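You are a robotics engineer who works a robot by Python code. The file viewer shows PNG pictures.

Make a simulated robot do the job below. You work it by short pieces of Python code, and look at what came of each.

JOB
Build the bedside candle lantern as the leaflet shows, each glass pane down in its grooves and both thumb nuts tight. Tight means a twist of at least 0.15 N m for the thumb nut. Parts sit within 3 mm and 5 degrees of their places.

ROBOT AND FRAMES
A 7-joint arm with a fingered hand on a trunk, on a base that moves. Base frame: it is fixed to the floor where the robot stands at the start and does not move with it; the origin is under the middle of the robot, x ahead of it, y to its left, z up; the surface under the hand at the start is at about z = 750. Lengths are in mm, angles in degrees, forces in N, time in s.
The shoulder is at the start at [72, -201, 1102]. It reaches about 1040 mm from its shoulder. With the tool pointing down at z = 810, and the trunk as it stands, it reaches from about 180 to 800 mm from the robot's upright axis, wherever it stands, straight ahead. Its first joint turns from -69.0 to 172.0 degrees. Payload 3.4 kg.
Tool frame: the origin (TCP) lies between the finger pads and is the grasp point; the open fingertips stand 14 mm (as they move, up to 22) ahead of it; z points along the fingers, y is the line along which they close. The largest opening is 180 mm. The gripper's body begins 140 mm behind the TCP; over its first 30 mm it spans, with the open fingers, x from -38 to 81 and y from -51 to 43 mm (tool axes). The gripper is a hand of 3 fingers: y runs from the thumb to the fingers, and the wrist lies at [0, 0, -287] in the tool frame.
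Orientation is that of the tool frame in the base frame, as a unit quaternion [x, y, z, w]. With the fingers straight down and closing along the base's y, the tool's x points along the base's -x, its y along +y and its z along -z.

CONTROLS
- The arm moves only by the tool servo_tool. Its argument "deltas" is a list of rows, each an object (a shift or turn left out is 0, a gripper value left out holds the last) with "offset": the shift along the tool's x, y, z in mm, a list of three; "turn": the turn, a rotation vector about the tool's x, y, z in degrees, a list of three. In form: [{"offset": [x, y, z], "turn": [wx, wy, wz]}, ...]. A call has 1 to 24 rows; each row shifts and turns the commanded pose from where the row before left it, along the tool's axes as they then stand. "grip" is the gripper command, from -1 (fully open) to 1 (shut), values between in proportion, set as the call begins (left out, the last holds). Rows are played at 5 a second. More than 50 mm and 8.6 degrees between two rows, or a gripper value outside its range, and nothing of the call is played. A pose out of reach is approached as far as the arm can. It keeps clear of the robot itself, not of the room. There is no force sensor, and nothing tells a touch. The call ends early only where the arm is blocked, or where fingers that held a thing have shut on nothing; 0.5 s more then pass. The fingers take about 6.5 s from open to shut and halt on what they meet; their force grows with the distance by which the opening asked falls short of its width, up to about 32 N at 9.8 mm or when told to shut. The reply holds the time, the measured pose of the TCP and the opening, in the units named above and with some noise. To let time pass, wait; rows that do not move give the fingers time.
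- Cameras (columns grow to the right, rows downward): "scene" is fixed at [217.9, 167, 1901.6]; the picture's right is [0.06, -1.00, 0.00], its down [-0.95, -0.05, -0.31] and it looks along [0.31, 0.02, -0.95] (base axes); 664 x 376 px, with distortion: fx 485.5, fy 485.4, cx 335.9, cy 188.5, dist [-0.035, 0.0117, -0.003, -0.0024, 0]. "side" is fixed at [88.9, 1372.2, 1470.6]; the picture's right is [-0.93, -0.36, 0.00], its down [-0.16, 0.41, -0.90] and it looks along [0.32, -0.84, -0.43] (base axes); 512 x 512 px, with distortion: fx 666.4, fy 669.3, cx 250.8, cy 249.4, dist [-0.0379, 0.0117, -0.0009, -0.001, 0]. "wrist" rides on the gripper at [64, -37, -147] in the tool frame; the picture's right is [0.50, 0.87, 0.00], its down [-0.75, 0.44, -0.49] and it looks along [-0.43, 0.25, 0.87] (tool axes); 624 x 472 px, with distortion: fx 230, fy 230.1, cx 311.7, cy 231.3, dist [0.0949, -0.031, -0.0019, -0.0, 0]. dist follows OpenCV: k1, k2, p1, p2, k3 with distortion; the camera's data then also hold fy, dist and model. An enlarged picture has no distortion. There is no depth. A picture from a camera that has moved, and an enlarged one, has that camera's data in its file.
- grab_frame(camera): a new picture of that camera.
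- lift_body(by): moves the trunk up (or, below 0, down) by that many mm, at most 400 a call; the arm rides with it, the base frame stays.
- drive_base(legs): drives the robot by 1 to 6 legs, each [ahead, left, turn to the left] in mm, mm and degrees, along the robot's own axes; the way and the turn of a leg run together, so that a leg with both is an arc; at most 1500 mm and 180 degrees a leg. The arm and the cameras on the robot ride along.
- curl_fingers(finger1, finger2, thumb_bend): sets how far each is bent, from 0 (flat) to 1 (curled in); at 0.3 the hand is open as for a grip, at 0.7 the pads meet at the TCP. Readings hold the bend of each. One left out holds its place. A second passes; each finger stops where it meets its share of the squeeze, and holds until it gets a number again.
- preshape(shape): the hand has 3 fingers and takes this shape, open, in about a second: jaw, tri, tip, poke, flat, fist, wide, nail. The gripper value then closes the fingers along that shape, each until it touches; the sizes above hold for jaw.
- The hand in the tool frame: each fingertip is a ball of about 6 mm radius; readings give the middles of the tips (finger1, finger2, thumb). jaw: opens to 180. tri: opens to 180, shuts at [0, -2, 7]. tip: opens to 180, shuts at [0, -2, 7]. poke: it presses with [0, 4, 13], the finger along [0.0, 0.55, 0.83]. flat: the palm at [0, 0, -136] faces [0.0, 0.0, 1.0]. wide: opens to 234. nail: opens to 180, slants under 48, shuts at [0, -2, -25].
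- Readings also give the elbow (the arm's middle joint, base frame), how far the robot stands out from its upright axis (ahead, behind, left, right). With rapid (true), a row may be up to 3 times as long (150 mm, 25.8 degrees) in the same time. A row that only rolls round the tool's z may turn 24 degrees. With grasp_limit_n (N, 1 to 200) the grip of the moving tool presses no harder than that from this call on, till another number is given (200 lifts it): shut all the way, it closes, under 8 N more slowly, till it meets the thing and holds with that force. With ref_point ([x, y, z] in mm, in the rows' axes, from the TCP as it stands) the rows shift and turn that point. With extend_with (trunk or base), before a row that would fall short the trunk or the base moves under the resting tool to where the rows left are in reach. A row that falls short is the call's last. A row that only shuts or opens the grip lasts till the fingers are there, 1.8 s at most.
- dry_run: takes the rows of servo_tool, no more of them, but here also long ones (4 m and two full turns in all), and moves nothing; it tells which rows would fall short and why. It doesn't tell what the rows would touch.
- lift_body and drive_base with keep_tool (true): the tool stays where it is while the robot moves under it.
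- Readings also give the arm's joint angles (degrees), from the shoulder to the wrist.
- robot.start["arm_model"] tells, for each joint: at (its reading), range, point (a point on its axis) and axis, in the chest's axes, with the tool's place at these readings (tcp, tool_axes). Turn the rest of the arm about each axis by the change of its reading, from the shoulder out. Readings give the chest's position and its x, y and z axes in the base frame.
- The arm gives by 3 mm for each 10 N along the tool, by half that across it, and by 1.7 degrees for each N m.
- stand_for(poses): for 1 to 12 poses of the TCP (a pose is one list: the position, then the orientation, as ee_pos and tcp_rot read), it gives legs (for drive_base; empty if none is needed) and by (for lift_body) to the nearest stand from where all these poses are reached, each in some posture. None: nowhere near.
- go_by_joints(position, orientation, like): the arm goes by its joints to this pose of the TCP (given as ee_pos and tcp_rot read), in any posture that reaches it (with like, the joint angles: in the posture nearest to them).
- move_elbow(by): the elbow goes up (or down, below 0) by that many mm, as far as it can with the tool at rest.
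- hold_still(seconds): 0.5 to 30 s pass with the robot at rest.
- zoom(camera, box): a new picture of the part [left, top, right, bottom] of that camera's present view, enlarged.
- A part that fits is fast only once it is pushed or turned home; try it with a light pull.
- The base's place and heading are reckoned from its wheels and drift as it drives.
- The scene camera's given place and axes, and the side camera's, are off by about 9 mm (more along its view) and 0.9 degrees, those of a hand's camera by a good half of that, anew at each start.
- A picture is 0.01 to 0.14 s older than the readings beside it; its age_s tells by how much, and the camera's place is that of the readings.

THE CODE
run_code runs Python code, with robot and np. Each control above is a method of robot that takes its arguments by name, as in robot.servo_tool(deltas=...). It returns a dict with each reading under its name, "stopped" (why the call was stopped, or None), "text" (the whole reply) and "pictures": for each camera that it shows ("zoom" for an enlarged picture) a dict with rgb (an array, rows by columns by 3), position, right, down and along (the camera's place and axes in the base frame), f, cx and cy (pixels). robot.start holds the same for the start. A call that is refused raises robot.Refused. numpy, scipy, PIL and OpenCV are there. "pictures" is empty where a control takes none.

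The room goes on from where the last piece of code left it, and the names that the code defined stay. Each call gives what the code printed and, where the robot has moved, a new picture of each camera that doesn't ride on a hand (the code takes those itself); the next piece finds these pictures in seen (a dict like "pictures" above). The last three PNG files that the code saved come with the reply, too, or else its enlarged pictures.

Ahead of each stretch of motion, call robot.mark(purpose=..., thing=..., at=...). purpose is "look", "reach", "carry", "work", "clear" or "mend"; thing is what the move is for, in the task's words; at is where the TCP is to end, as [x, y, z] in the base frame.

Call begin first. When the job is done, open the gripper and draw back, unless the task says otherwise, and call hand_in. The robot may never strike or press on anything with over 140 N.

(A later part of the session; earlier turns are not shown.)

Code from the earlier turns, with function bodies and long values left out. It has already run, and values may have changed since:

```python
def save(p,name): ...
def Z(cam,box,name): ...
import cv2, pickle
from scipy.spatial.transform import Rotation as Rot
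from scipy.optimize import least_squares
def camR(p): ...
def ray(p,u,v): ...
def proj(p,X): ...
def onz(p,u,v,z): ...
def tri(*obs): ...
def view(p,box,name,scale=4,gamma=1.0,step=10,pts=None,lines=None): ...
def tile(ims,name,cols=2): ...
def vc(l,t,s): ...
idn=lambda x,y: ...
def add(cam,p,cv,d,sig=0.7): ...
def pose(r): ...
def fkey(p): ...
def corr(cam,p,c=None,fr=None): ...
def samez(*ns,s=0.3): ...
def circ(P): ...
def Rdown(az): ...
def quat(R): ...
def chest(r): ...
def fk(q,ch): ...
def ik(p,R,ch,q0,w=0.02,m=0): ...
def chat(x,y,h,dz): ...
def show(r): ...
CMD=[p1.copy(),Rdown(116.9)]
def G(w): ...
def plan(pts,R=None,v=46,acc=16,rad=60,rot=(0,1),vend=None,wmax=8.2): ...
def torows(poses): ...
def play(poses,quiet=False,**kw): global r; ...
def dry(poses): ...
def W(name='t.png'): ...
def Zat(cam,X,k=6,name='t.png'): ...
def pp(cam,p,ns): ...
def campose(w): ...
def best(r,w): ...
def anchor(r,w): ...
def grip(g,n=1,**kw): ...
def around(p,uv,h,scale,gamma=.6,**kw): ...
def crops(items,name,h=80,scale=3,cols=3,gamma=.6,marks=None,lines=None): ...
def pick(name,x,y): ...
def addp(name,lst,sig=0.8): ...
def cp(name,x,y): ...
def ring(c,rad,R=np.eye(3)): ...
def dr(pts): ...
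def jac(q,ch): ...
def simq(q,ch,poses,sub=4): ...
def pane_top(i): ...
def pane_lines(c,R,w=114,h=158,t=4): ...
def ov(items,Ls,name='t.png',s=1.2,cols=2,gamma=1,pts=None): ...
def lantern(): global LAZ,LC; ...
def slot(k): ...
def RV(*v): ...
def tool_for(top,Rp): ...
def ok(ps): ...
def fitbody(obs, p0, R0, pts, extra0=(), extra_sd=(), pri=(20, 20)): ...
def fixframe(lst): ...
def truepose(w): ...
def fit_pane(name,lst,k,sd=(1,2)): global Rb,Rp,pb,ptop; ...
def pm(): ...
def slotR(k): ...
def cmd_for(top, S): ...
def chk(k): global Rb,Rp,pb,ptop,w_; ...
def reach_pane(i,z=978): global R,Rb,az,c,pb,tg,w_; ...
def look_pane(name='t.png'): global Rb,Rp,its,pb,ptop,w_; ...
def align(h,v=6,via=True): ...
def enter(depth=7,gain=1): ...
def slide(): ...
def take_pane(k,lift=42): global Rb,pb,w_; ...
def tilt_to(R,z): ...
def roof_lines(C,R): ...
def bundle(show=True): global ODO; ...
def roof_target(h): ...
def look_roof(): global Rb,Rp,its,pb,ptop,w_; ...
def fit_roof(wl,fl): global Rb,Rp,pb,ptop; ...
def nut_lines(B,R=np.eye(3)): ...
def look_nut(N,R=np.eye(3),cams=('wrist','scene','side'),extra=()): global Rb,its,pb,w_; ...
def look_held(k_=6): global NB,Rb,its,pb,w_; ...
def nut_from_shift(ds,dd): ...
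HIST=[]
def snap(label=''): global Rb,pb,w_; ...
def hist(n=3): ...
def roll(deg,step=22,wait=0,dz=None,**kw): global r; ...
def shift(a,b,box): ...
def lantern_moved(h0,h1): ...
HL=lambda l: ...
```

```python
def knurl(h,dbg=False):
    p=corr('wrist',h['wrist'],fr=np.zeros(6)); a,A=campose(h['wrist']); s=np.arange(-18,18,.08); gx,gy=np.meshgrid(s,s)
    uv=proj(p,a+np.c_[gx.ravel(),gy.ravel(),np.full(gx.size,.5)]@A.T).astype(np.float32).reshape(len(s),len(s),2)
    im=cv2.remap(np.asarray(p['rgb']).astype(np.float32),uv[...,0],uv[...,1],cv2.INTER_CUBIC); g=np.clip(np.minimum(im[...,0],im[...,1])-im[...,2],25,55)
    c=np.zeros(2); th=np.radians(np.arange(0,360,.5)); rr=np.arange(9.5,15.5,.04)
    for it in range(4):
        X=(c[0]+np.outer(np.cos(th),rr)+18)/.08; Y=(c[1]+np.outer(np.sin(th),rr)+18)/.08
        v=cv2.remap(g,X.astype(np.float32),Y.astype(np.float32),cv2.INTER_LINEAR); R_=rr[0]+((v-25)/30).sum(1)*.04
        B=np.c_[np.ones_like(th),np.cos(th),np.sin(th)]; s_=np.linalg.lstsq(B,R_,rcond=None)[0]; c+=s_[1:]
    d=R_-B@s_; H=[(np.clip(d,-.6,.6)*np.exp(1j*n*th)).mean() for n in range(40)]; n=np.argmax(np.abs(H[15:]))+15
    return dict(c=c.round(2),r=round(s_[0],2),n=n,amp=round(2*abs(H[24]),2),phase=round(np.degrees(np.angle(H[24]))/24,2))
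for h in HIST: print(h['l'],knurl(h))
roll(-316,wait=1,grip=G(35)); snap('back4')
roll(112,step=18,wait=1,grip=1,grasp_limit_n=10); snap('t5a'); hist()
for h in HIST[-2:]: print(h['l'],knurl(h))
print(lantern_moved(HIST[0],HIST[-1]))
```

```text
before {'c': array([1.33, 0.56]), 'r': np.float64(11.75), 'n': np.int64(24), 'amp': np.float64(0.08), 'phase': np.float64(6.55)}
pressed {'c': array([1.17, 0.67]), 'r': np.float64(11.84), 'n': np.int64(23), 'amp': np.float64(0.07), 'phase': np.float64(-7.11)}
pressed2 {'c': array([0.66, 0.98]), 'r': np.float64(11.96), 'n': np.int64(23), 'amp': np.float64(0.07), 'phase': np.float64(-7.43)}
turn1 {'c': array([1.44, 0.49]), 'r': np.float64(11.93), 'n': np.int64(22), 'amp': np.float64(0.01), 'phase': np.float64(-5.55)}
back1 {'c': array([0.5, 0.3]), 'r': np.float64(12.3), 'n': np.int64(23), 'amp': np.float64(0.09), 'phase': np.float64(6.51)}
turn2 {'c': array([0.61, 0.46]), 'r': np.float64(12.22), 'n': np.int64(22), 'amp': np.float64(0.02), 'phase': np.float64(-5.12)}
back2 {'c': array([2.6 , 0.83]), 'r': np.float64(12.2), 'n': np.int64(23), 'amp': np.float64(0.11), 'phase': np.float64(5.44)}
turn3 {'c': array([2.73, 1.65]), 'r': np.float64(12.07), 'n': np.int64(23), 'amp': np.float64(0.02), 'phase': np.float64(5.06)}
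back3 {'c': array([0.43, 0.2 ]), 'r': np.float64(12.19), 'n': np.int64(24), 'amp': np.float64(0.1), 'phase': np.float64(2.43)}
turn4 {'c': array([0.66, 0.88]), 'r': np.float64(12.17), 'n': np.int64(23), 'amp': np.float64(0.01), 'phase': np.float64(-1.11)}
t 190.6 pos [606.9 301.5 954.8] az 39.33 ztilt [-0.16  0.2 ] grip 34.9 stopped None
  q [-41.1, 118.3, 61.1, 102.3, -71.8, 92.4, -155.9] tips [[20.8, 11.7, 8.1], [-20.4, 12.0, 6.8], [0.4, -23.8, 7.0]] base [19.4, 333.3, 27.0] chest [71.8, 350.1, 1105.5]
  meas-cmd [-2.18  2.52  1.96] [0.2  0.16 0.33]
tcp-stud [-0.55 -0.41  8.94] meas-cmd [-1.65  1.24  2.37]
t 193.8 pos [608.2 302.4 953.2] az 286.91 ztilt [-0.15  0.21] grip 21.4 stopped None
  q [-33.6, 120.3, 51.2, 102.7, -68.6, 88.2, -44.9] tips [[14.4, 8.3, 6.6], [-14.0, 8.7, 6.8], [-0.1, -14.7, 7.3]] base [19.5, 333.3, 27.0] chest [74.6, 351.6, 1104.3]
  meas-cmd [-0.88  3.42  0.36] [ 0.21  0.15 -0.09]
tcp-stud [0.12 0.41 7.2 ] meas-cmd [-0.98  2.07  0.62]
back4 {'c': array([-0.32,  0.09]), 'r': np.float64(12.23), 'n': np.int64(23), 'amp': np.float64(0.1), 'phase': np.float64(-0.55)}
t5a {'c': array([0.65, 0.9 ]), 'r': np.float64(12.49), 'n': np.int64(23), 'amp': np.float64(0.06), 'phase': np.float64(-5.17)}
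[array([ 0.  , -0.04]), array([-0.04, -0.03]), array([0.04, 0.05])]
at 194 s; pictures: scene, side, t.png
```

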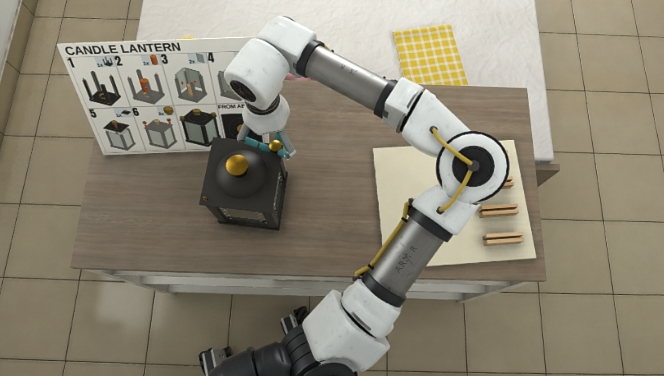

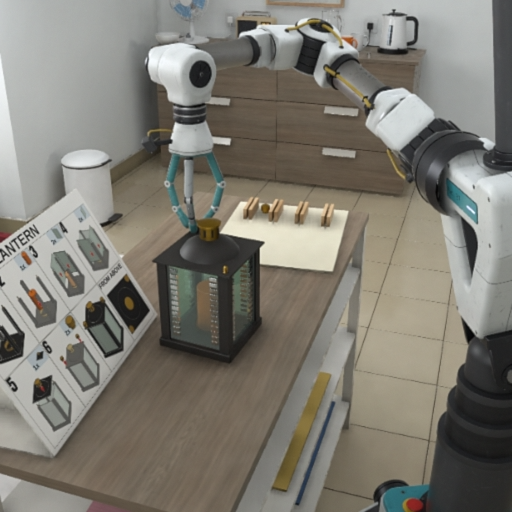

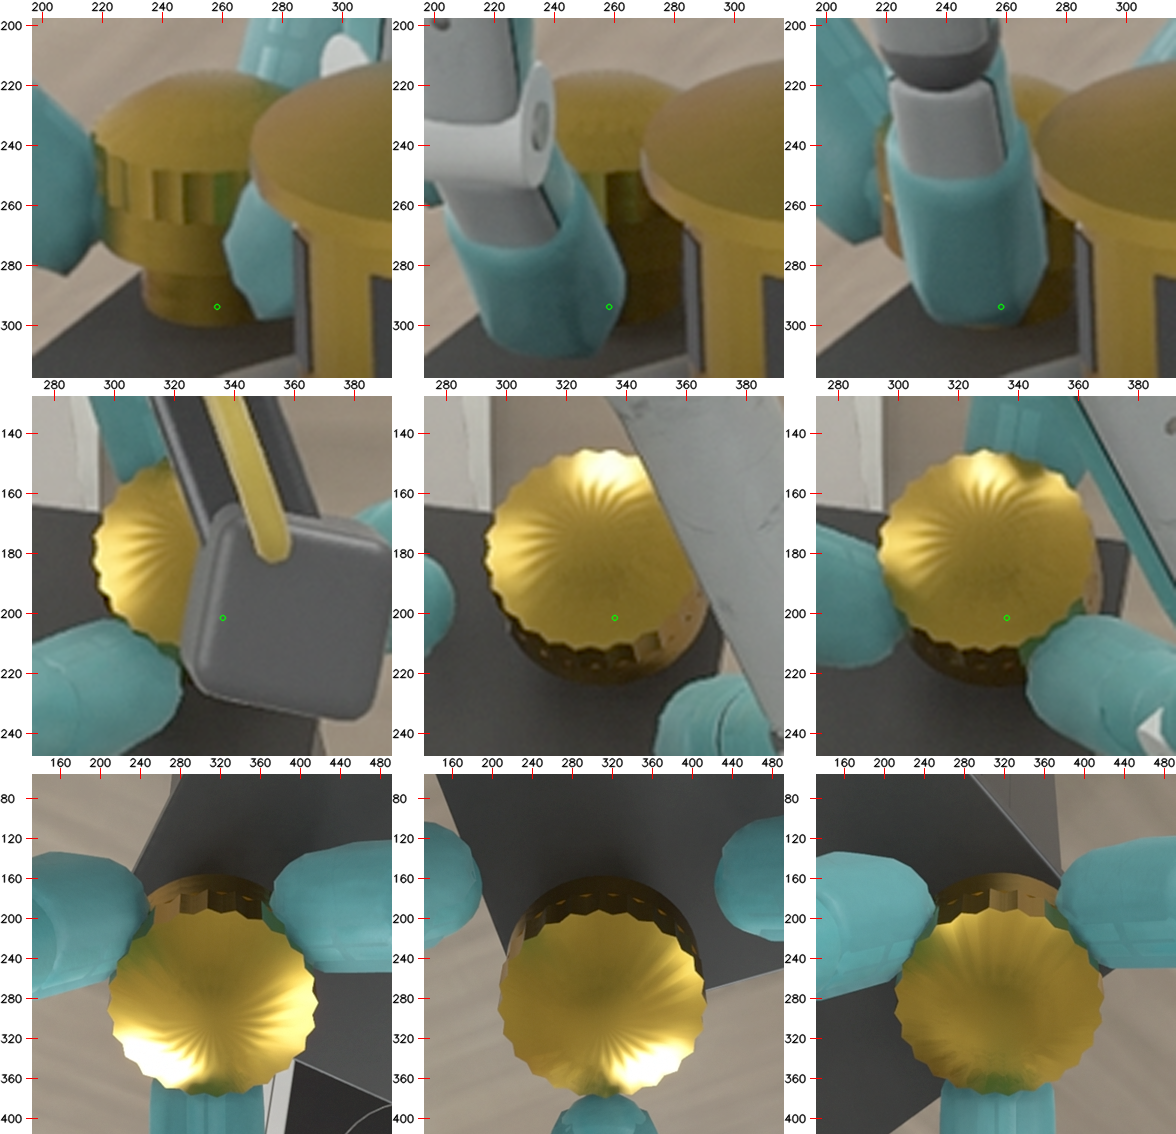

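```python
def knurl(h,N=None,dbg=None):
    p=corr('wrist',h['wrist'],fr=np.zeros(6)); a,A=campose(h['wrist']); s=np.arange(-18,18,.08); gx,gy=np.meshgrid(s,s)
    uv=proj(p,a+np.c_[gx.ravel(),gy.ravel(),np.full(gx.size,.5)]@A.T).astype(np.float32).reshape(len(s),len(s),2)
    im=cv2.remap(np.asarray(p['rgb']).astype(np.float32),uv[...,0],uv[...,1],cv2.INTER_CUBIC); g=cv2.GaussianBlur(np.minimum(im[...,0],im[...,1])-im[...,2]+.25*im[...,0],(0,0),1.2)
    th=np.radians(np.arange(0,360,.5)); B=np.c_[np.ones_like(th),np.cos(th),np.sin(th)]; c=np.array([.7,.7]); r0=12.3
    for wd in (2.5,1.5,.9,.7,.7):
        rr=np.arange(r0-wd,r0+wd,.03); X=(c[0]+np.outer(np.cos(th),rr)+18)/.08; Y=(c[1]+np.outer(np.sin(th),rr)+18)/.08
        v=cv2.remap(g,X.astype(np.float32),Y.astype(np.float32),cv2.INTER_CUBIC); dv=np.clip(-np.gradient(cv2.GaussianBlur(v,(0,0),2,sigmaY=.5),axis=1),1e-3,None)**4; R_=(dv*rr).sum(1)/dv.sum(1)
        s_=least_squares(lambda x:B@x-R_,[r0,0,0],loss='cauchy',f_scale=.3).x; c=c+s_[1:]; r0=s_[0]
    d=np.clip(R_-B@s_,-.4,.4); H=[(d*np.exp(1j*n*th)).mean() for n in range(40)]; n=N or int(np.argmax(np.abs(H[15:]))+15)
    return dict(c=c.round(2),r=round(float(r0),2),n=n,amp=round(float(2*abs(H[n])),2),phase=round(float(np.degrees(np.angle(H[n]))/n),2))
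for h in HIST: print(h['l'],knurl(h))
```

```text
before {'c': array([1.01, 0.74]), 'r': 12.25, 'n': 24, 'amp': 0.19, 'phase': 6.56}
pressed {'c': array([0.81, 0.99]), 'r': 12.28, 'n': 24, 'amp': 0.19, 'phase': -6.82}
pressed2 {'c': array([0.28, 1.36]), 'r': 12.38, 'n': 24, 'amp': 0.2, 'phase': -6.89}
turn1 {'c': array([0.37, 0.45]), 'r': 12.43, 'n': 24, 'amp': 0.23, 'phase': 6.51}
back1 {'c': array([0.13, 0.9 ]), 'r': 12.67, 'n': 24, 'amp': 0.24, 'phase': 7.36}
turn2 {'c': array([-0.54,  0.39]), 'r': 12.71, 'n': 24, 'amp': 0.25, 'phase': 4.87}
back2 {'c': array([2.3 , 1.41]), 'r': 12.49, 'n': 24, 'amp': 0.23, 'phase': 6.11}
turn3 {'c': array([1.69, 1.64]), 'r': 12.51, 'n': 24, 'amp': 0.23, 'phase': 0.35}
back3 {'c': array([0.07, 0.86]), 'r': 12.51, 'n': 24, 'amp': 0.23, 'phase': 2.62}
turn4 {'c': array([-0.43,  0.84]), 'r': 12.62, 'n': 24, 'amp': 0.24, 'phase': -2.01}
back4 {'c': array([-0.66,  0.73]), 'r': 12.55, 'n': 24, 'amp': 0.24, 'phase': -1.07}
t5a {'c': array([-0.09,  1.06]), 'r': 12.59, 'n': 24, 'amp': 0.23, 'phase': -4.46}
at 194 s; pictures: none, as the robot has not moved
```

```python
def lag(h,R_):
    A=campose(h['wrist'])[1]; return np.degrees(Rot.from_matrix(A@R_.T).as_rotvec())[2]
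def step(deg,lab,st=12,**kw):
    k0=knurl(HIST[-1],24); roll(deg,step=st,**kw); snap(lab); k1=knurl(HIST[-1],24)
    print('slip mod 15:',round((k0['phase']-k1['phase']+2)%15-2,2),k1,'lag',round(lag(HIST[-1],CMD[1]),2),'lantern',lantern_moved(HIST[0],HIST[-1]))
step(37.5,'t5b'); hist()
```

```text
t 195.4 pos [608.5 301.9 953.2] az 249.61 ztilt [-0.32  0.17] grip 21.4 stopped None
  q [-32.2, 120.9, 48.8, 102.8, -67.9, 87.1, -8.1] tips [[14.1, 7.6, 7.1], [-13.6, 8.4, 6.3], [-0.1, -14.7, 7.3]] base [19.5, 333.3, 27.0] chest [74.2, 351.4, 1105.0]
  meas-cmd [-0.58  2.92  0.36] [0.17 0.32 0.11]
tcp-stud [ 0.11 -0.09  7.43] meas-cmd [-0.99  1.57  0.86]
slip mod 15: -0.11 {'c': array([-0.05,  0.36]), 'r': 12.57, 'n': 24, 'amp': 0.24, 'phase': -4.35} lag 0.23 lantern [array([ 0.01, -0.06]), array([-0.01,  0.  ]), array([0.07, 0.03])]
at 195 s; pictures: scene, side, t.png
```

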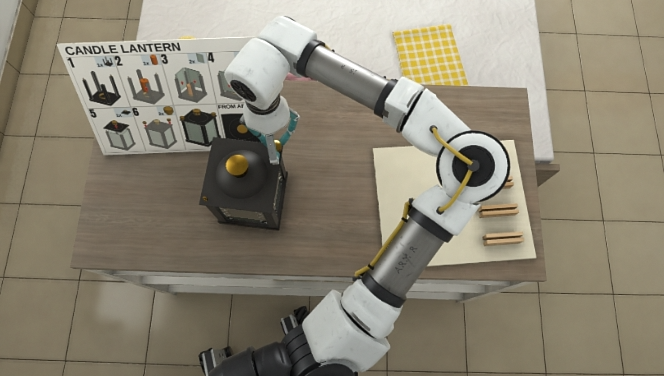

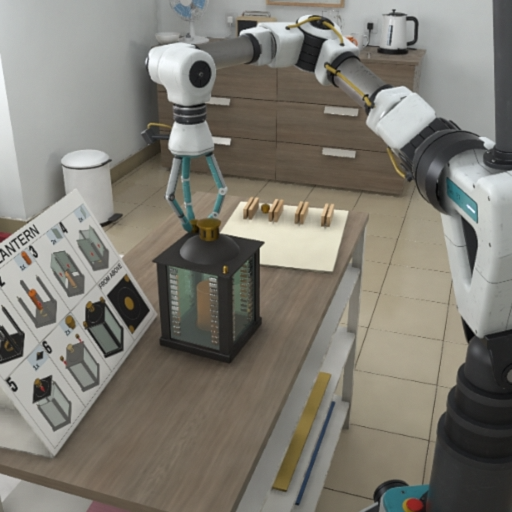

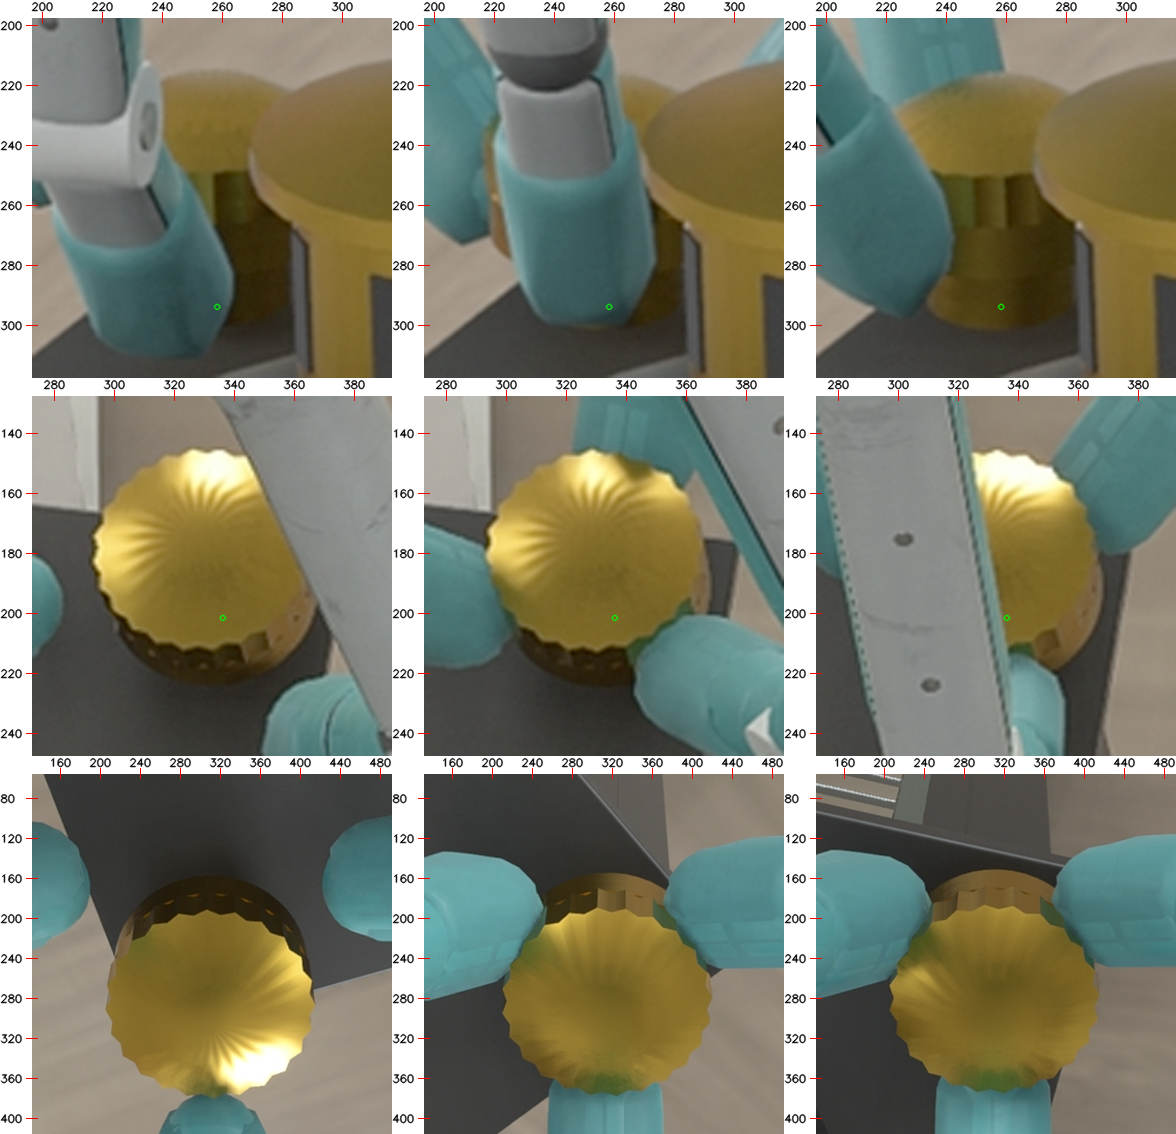

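```python
step(37.5,'t5c'); hist()
```

```text
t 197.0 pos [608.5 301.  953. ] az 211.95 ztilt [-0.14  0.21] grip 21.8 stopped None
  q [-29.1, 122.0, 44.6, 103.0, -66.4, 85.1, 28.8] tips [[14.1, 7.6, 7.1], [-13.6, 8.4, 6.3], [-0.6, -16.0, 6.8]] base [19.4, 333.3, 27.0] chest [73.1, 352.3, 1104.3]
  meas-cmd [-0.58  2.02  0.16] [ 0.21  0.14 -0.05]
tcp-stud [0.13 0.7  6.87] meas-cmd [-0.97  2.36  0.3 ]
slip mod 15: -0.37 {'c': array([-0.43,  0.34]), 'r': 12.59, 'n': 24, 'amp': 0.24, 'phase': -3.98} lag -0.12 lantern [array([ 0.02, -0.07]), array([-0.02,  0.02]), array([0.08, 0.03])]
at 197 s; pictures: scene, side, t.png
```

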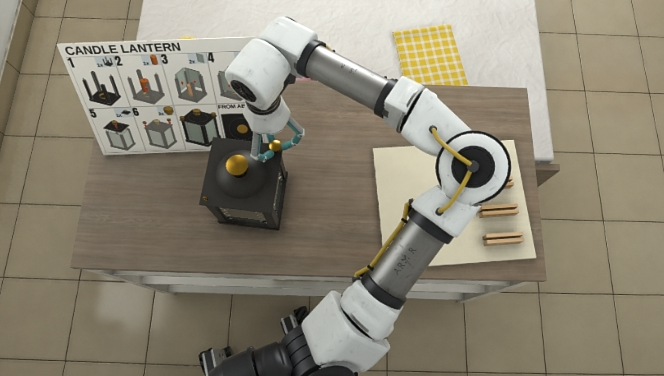

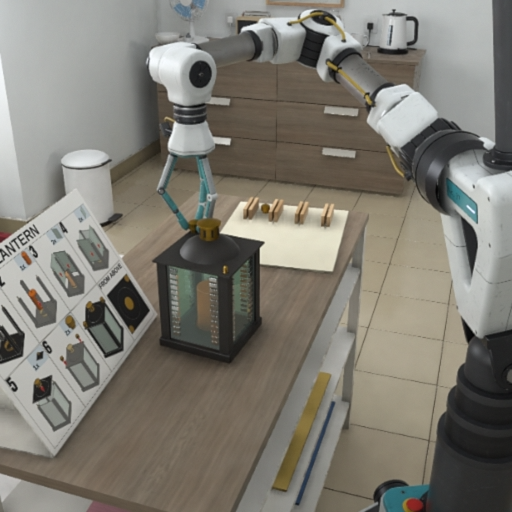

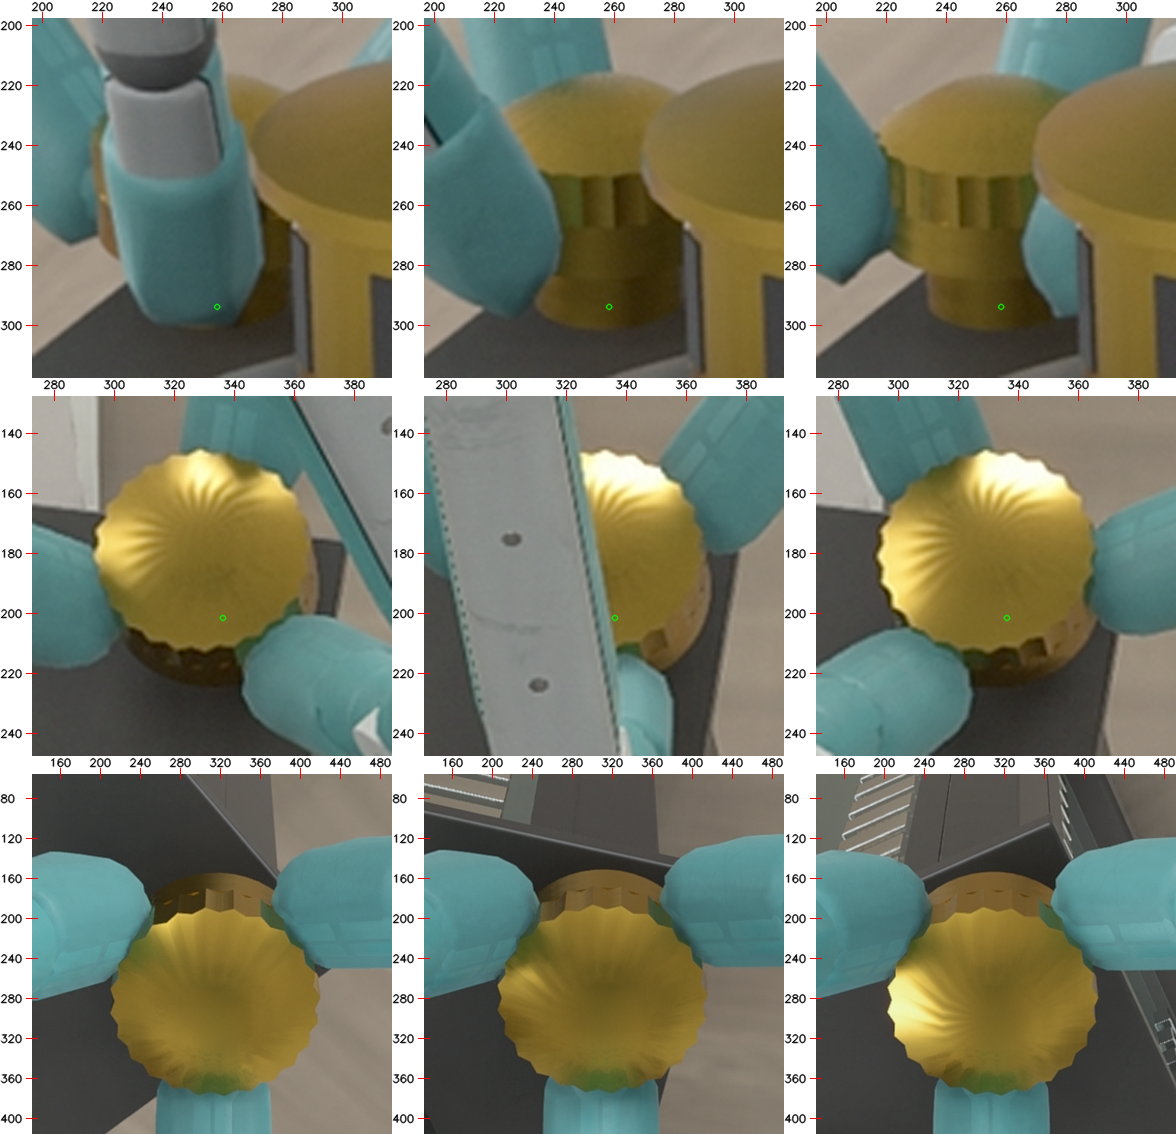

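```python
step(37.5,'t5d'); hist()
```

```text
t 198.6 pos [608.5 301.  952.9] az 174.57 ztilt [0. 0.] grip 21.4 stopped None
  q [-27.2, 123.3, 41.7, 103.1, -65.3, 83.7, 65.7] tips [[14.1, 7.6, 7.1], [-14.1, 8.7, 5.5], [0.3, -14.8, 7.1]] base [19.4, 333.3, 27.0] chest [73.5, 350.0, 1105.8]
  meas-cmd [-0.58  2.02  0.06] [-0.    0.    0.07]
tcp-stud [0.32 0.17 6.78] meas-cmd [-0.78  1.82  0.21]
slip mod 15: 3.64 {'c': array([-0.14,  0.49]), 'r': 12.6, 'n': 24, 'amp': 0.24, 'phase': 7.38} lag 0.09 lantern [array([ 0.01, -0.08]), array([-0.02,  0.02]), array([0.11, 0.01])]
at 199 s; pictures: scene, side, t.png
```

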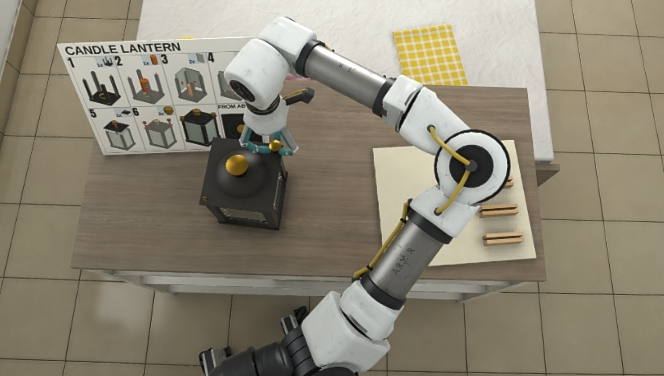

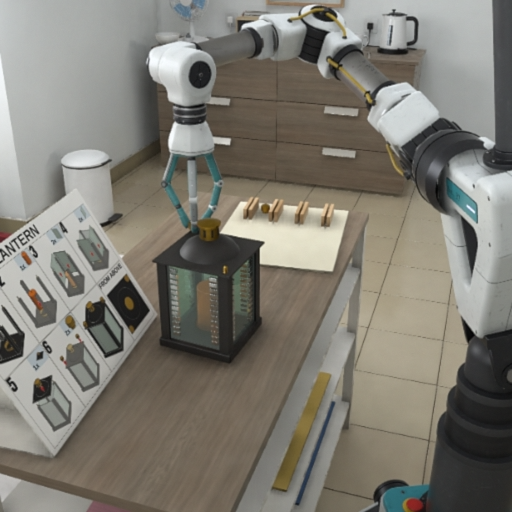

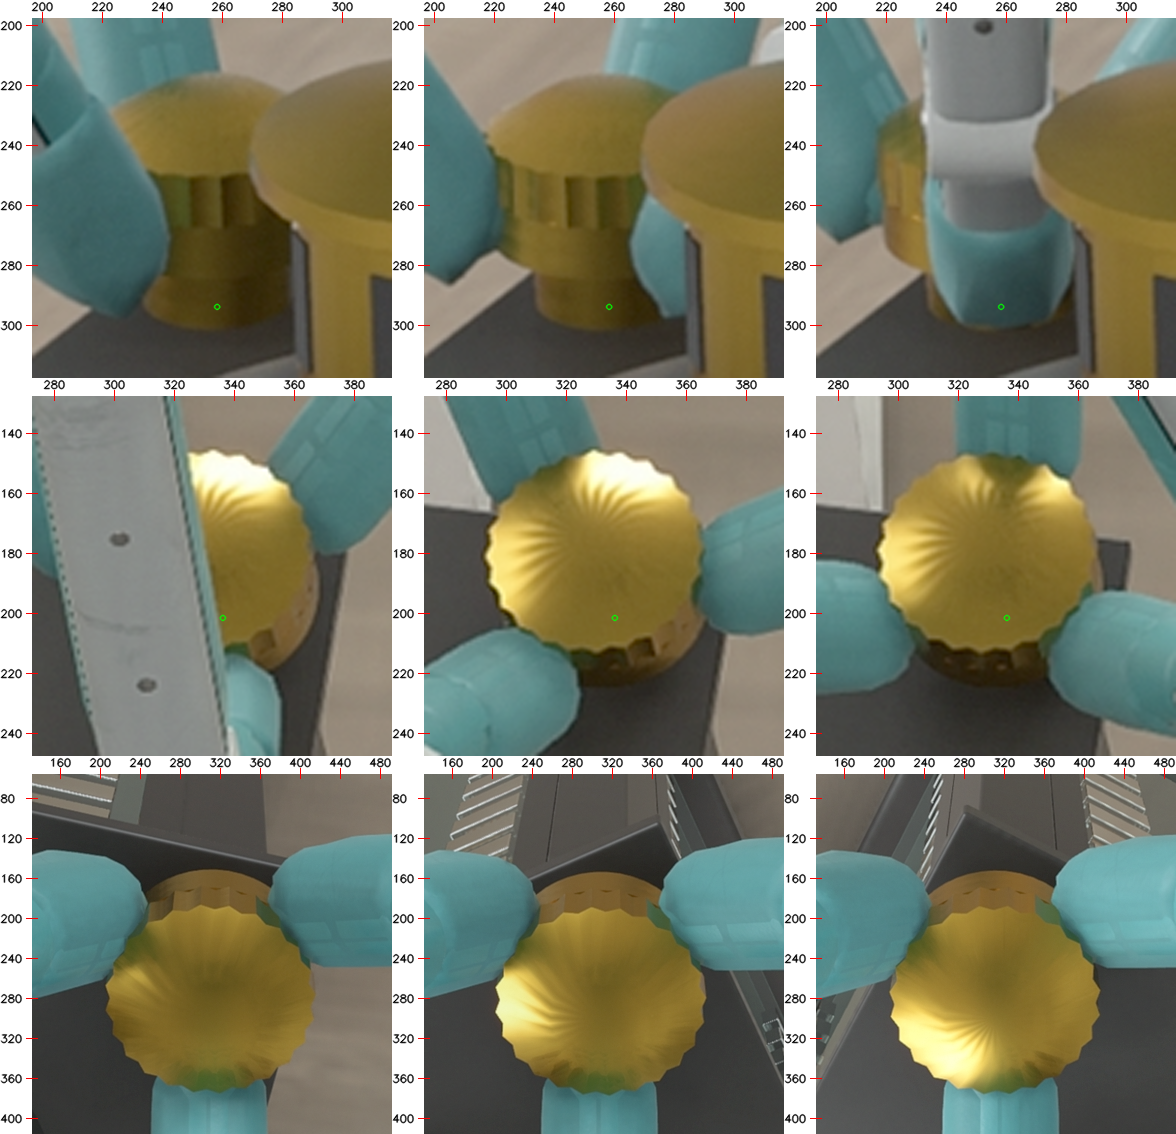

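```python
step(12,'t5e',st=5,wait=1,grip=1,grasp_limit_n=18); hist()
```

```text
t 199.9 pos [609.4 300.9 953.2] az 162.59 ztilt [-0.14  0.18] grip 21.9 stopped None
  q [-25.9, 123.8, 39.7, 103.2, -64.5, 82.7, 77.1] tips [[14.1, 7.6, 7.1], [-12.1, 10.2, 6.4], [-0.2, -14.1, 6.4]] base [19.4, 333.3, 27.0] chest [73.9, 350.0, 1105.8]
  meas-cmd [0.32 1.92 0.36] [0.18 0.14 0.09]
tcp-stud [ 1.56 -0.17  6.39] meas-cmd [ 0.46  1.49 -0.18]
slip mod 15: 1.73 {'c': array([-0.27,  1.29]), 'r': 12.64, 'n': 24, 'amp': 0.24, 'phase': 5.65} lag 0.09 lantern [array([ 0.19, -0.31]), array([-0.11,  0.07]), array([0.48, 0.27])]
at 200 s; pictures: scene, side, t.png
```

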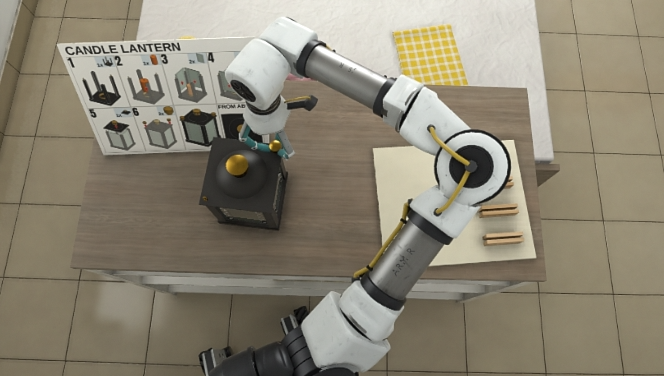

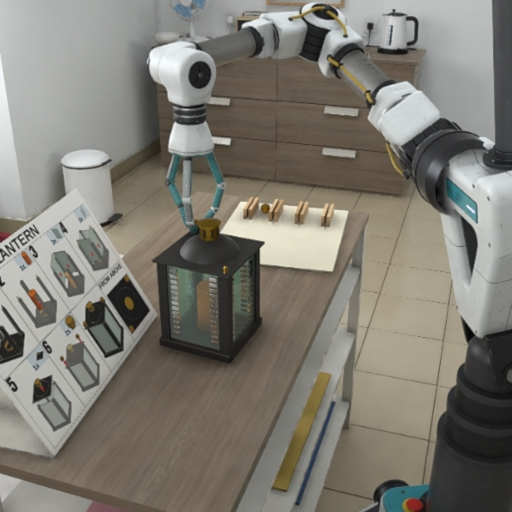

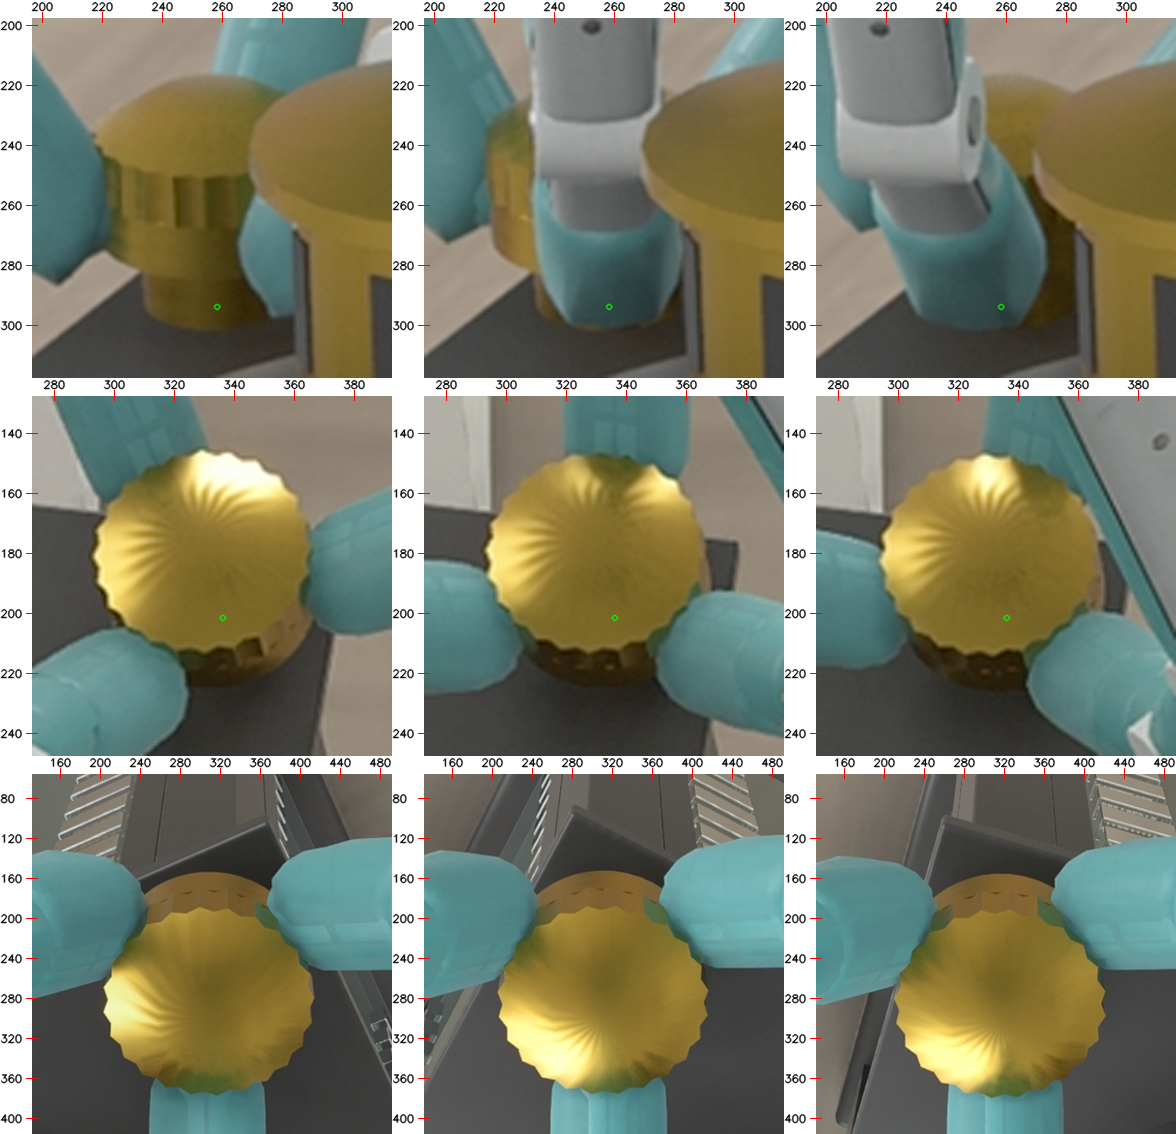

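```python
step(12,'t5f',st=5); hist()
```

```text
t 201.2 pos [606.7 300.1 953.5] az 150.77 ztilt [-0.1  -0.06] grip 21.9 stopped None
  q [-24.7, 124.6, 37.7, 103.3, -63.5, 81.9, 88.5] tips [[14.1, 7.6, 7.1], [-12.1, 10.1, 5.8], [-0.2, -14.1, 6.4]] base [19.4, 333.3, 26.9] chest [73.7, 349.5, 1105.8]
  meas-cmd [-2.38  1.12  0.66] [-0.06  0.1   0.27]
tcp-stud [-1.11 -0.91  6.84] meas-cmd [-2.21  0.75  0.27]
slip mod 15: 2.96 {'c': array([0.38, 1.26]), 'r': 12.65, 'n': 24, 'amp': 0.24, 'phase': 2.69} lag 0.16 lantern [array([ 1.18, -1.56]), array([-0.53,  0.1 ]), array([2.46, 0.62])]
at 201 s; pictures: scene, side, t.png
```

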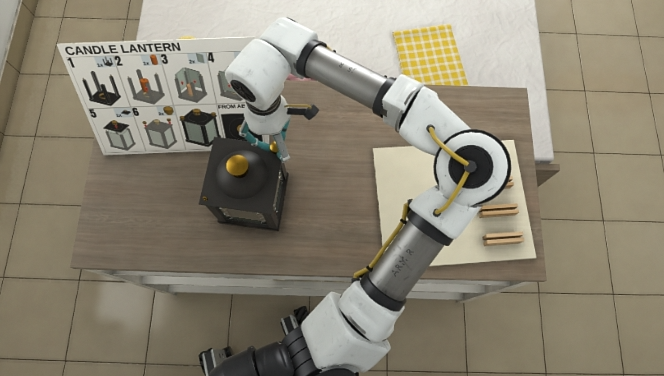

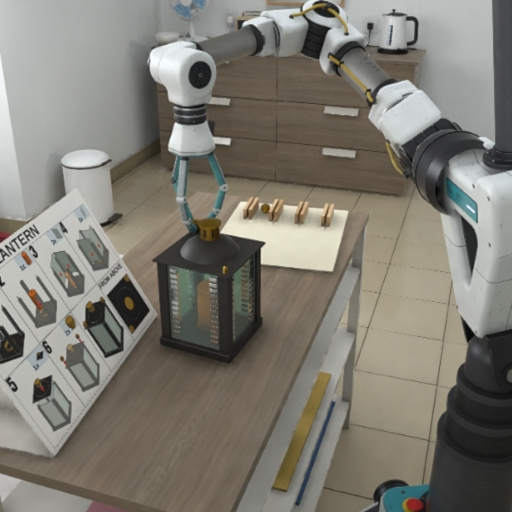

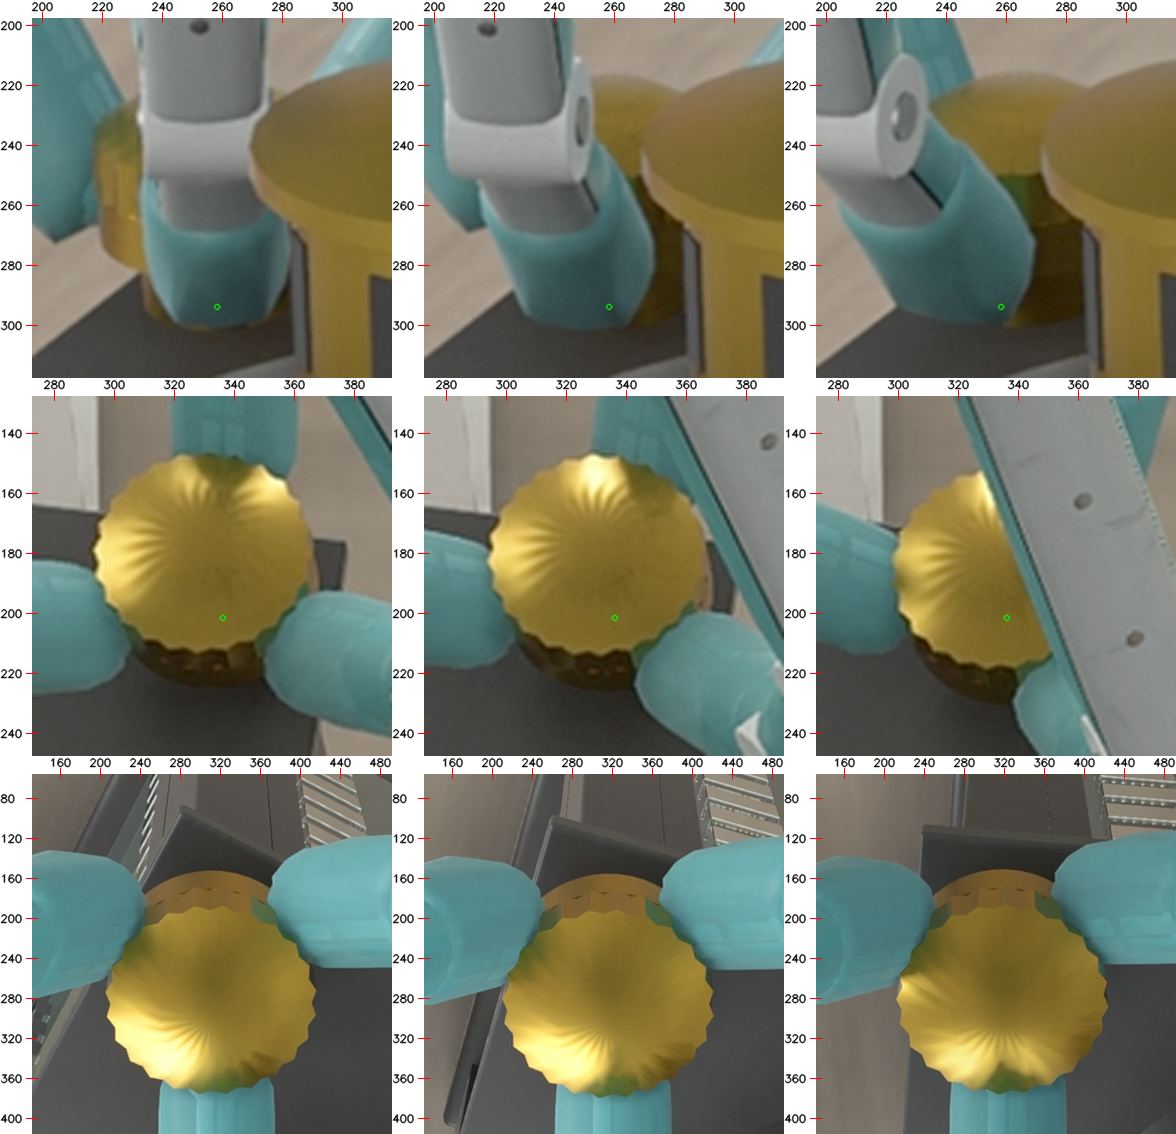

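```python
def tighten(deg,lab,dz=0,n=4,**kw):
    k0=knurl(HIST[-1],24); p,S=CMD[0].copy(),CMD[1].copy(); ps=[]
    if dz: ps+=[(p+[0,0,dz*f],S) for f in (.45,.85)]
    ps+=[(p+[0,0,dz],S@RV(0,0,deg*(i+1)/n)) for i in range(n)]
    play(ps,**kw); snap(lab); k1=knurl(HIST[-1],24)
    print('slip mod 15:',round((k0['phase']-k1['phase']+2)%15-2,2),k1,'lag',round(lag(HIST[-1],CMD[1]),2),'lantern',lantern_moved(HIST[0],HIST[-1]))
tighten(12,'t5g',dz=-4.5); hist()
```

```text
t 203.1 pos [607.5 299.5 951. ] az 138.67 ztilt [-0.26  0.01] grip 21.9 stopped None
  q [-24.0, 125.0, 36.4, 103.2, -63.0, 81.1, 100.0] tips [[14.1, 7.6, 7.1], [-12.9, 8.2, 6.1], [-0.2, -14.1, 6.4]] base [19.4, 333.3, 27.0] chest [71.5, 349.8, 1104.4]
  meas-cmd [-1.58  0.52  2.66] [0.01 0.26 0.17]
tcp-stud [-0.99 -1.24  5.3 ] meas-cmd [-2.08  0.42  3.23]
slip mod 15: 0.78 {'c': array([0.05, 1.51]), 'r': 12.75, 'n': 24, 'amp': 0.24, 'phase': 1.91} lag 0.18 lantern [array([ 1.16, -1.58]), array([-0.56,  0.07]), array([2.47, 0.62])]
at 203 s; pictures: scene, side, t.png
```

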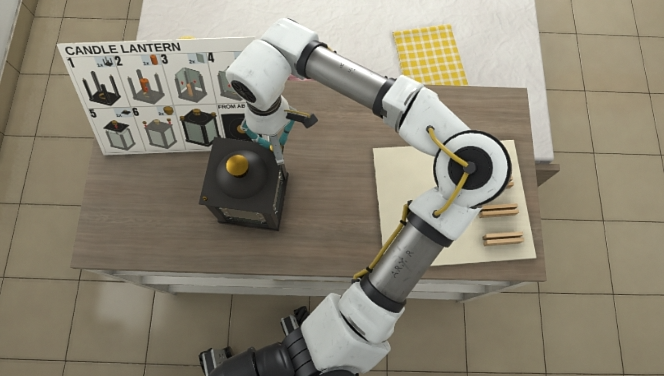

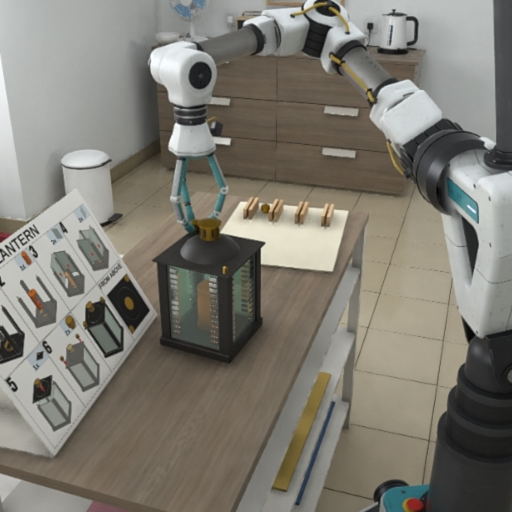

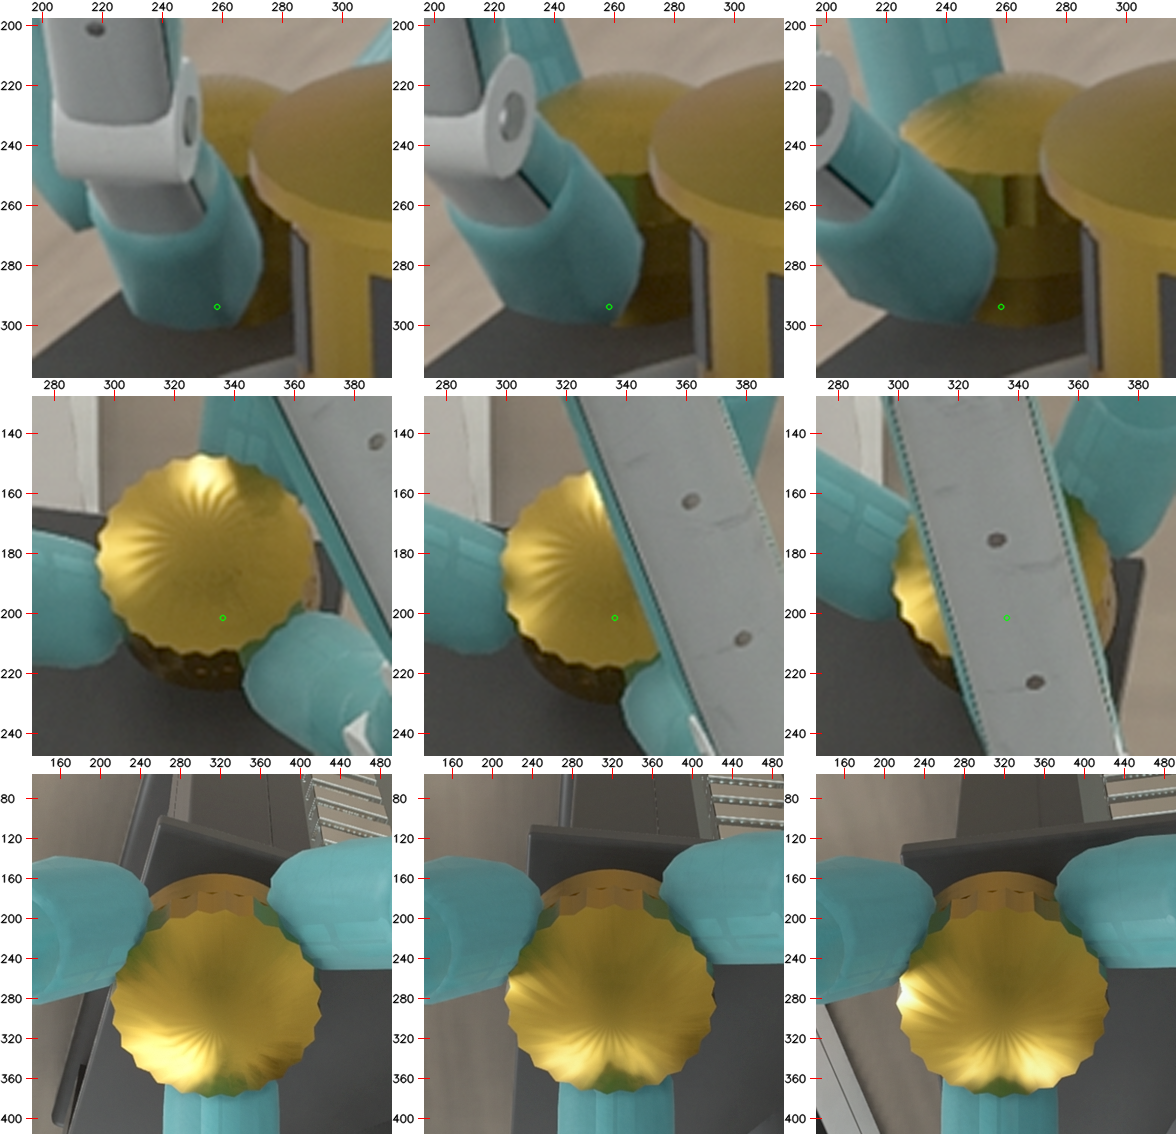

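```python
tighten(12,'t5h',dz=-1); hist()
```

```text
t 204.9 pos [607.3 297.7 950.3] az 126.62 ztilt [-0.04  0.11] grip 21.9 stopped None
  q [-23.3, 125.3, 35.6, 103.4, -62.7, 80.7, 112.0] tips [[13.5, 7.1, 6.0], [-12.9, 8.6, 6.6], [0.3, -14.9, 5.8]] base [19.4, 333.2, 26.9] chest [71.4, 348.8, 1104.2]
  meas-cmd [-1.78 -1.28  2.96] [0.11 0.04 0.12]
tcp-stud [-0.37 -2.75  4.71] meas-cmd [-1.47 -1.1   3.64]
slip mod 15: 8.86 {'c': array([-1.33,  1.45]), 'r': 12.78, 'n': 24, 'amp': 0.24, 'phase': -6.95} lag 0.13 lantern [array([ 1.19, -1.56]), array([-0.53,  0.12]), array([2.48, 0.65])]
at 205 s; pictures: scene, side, t.png
```

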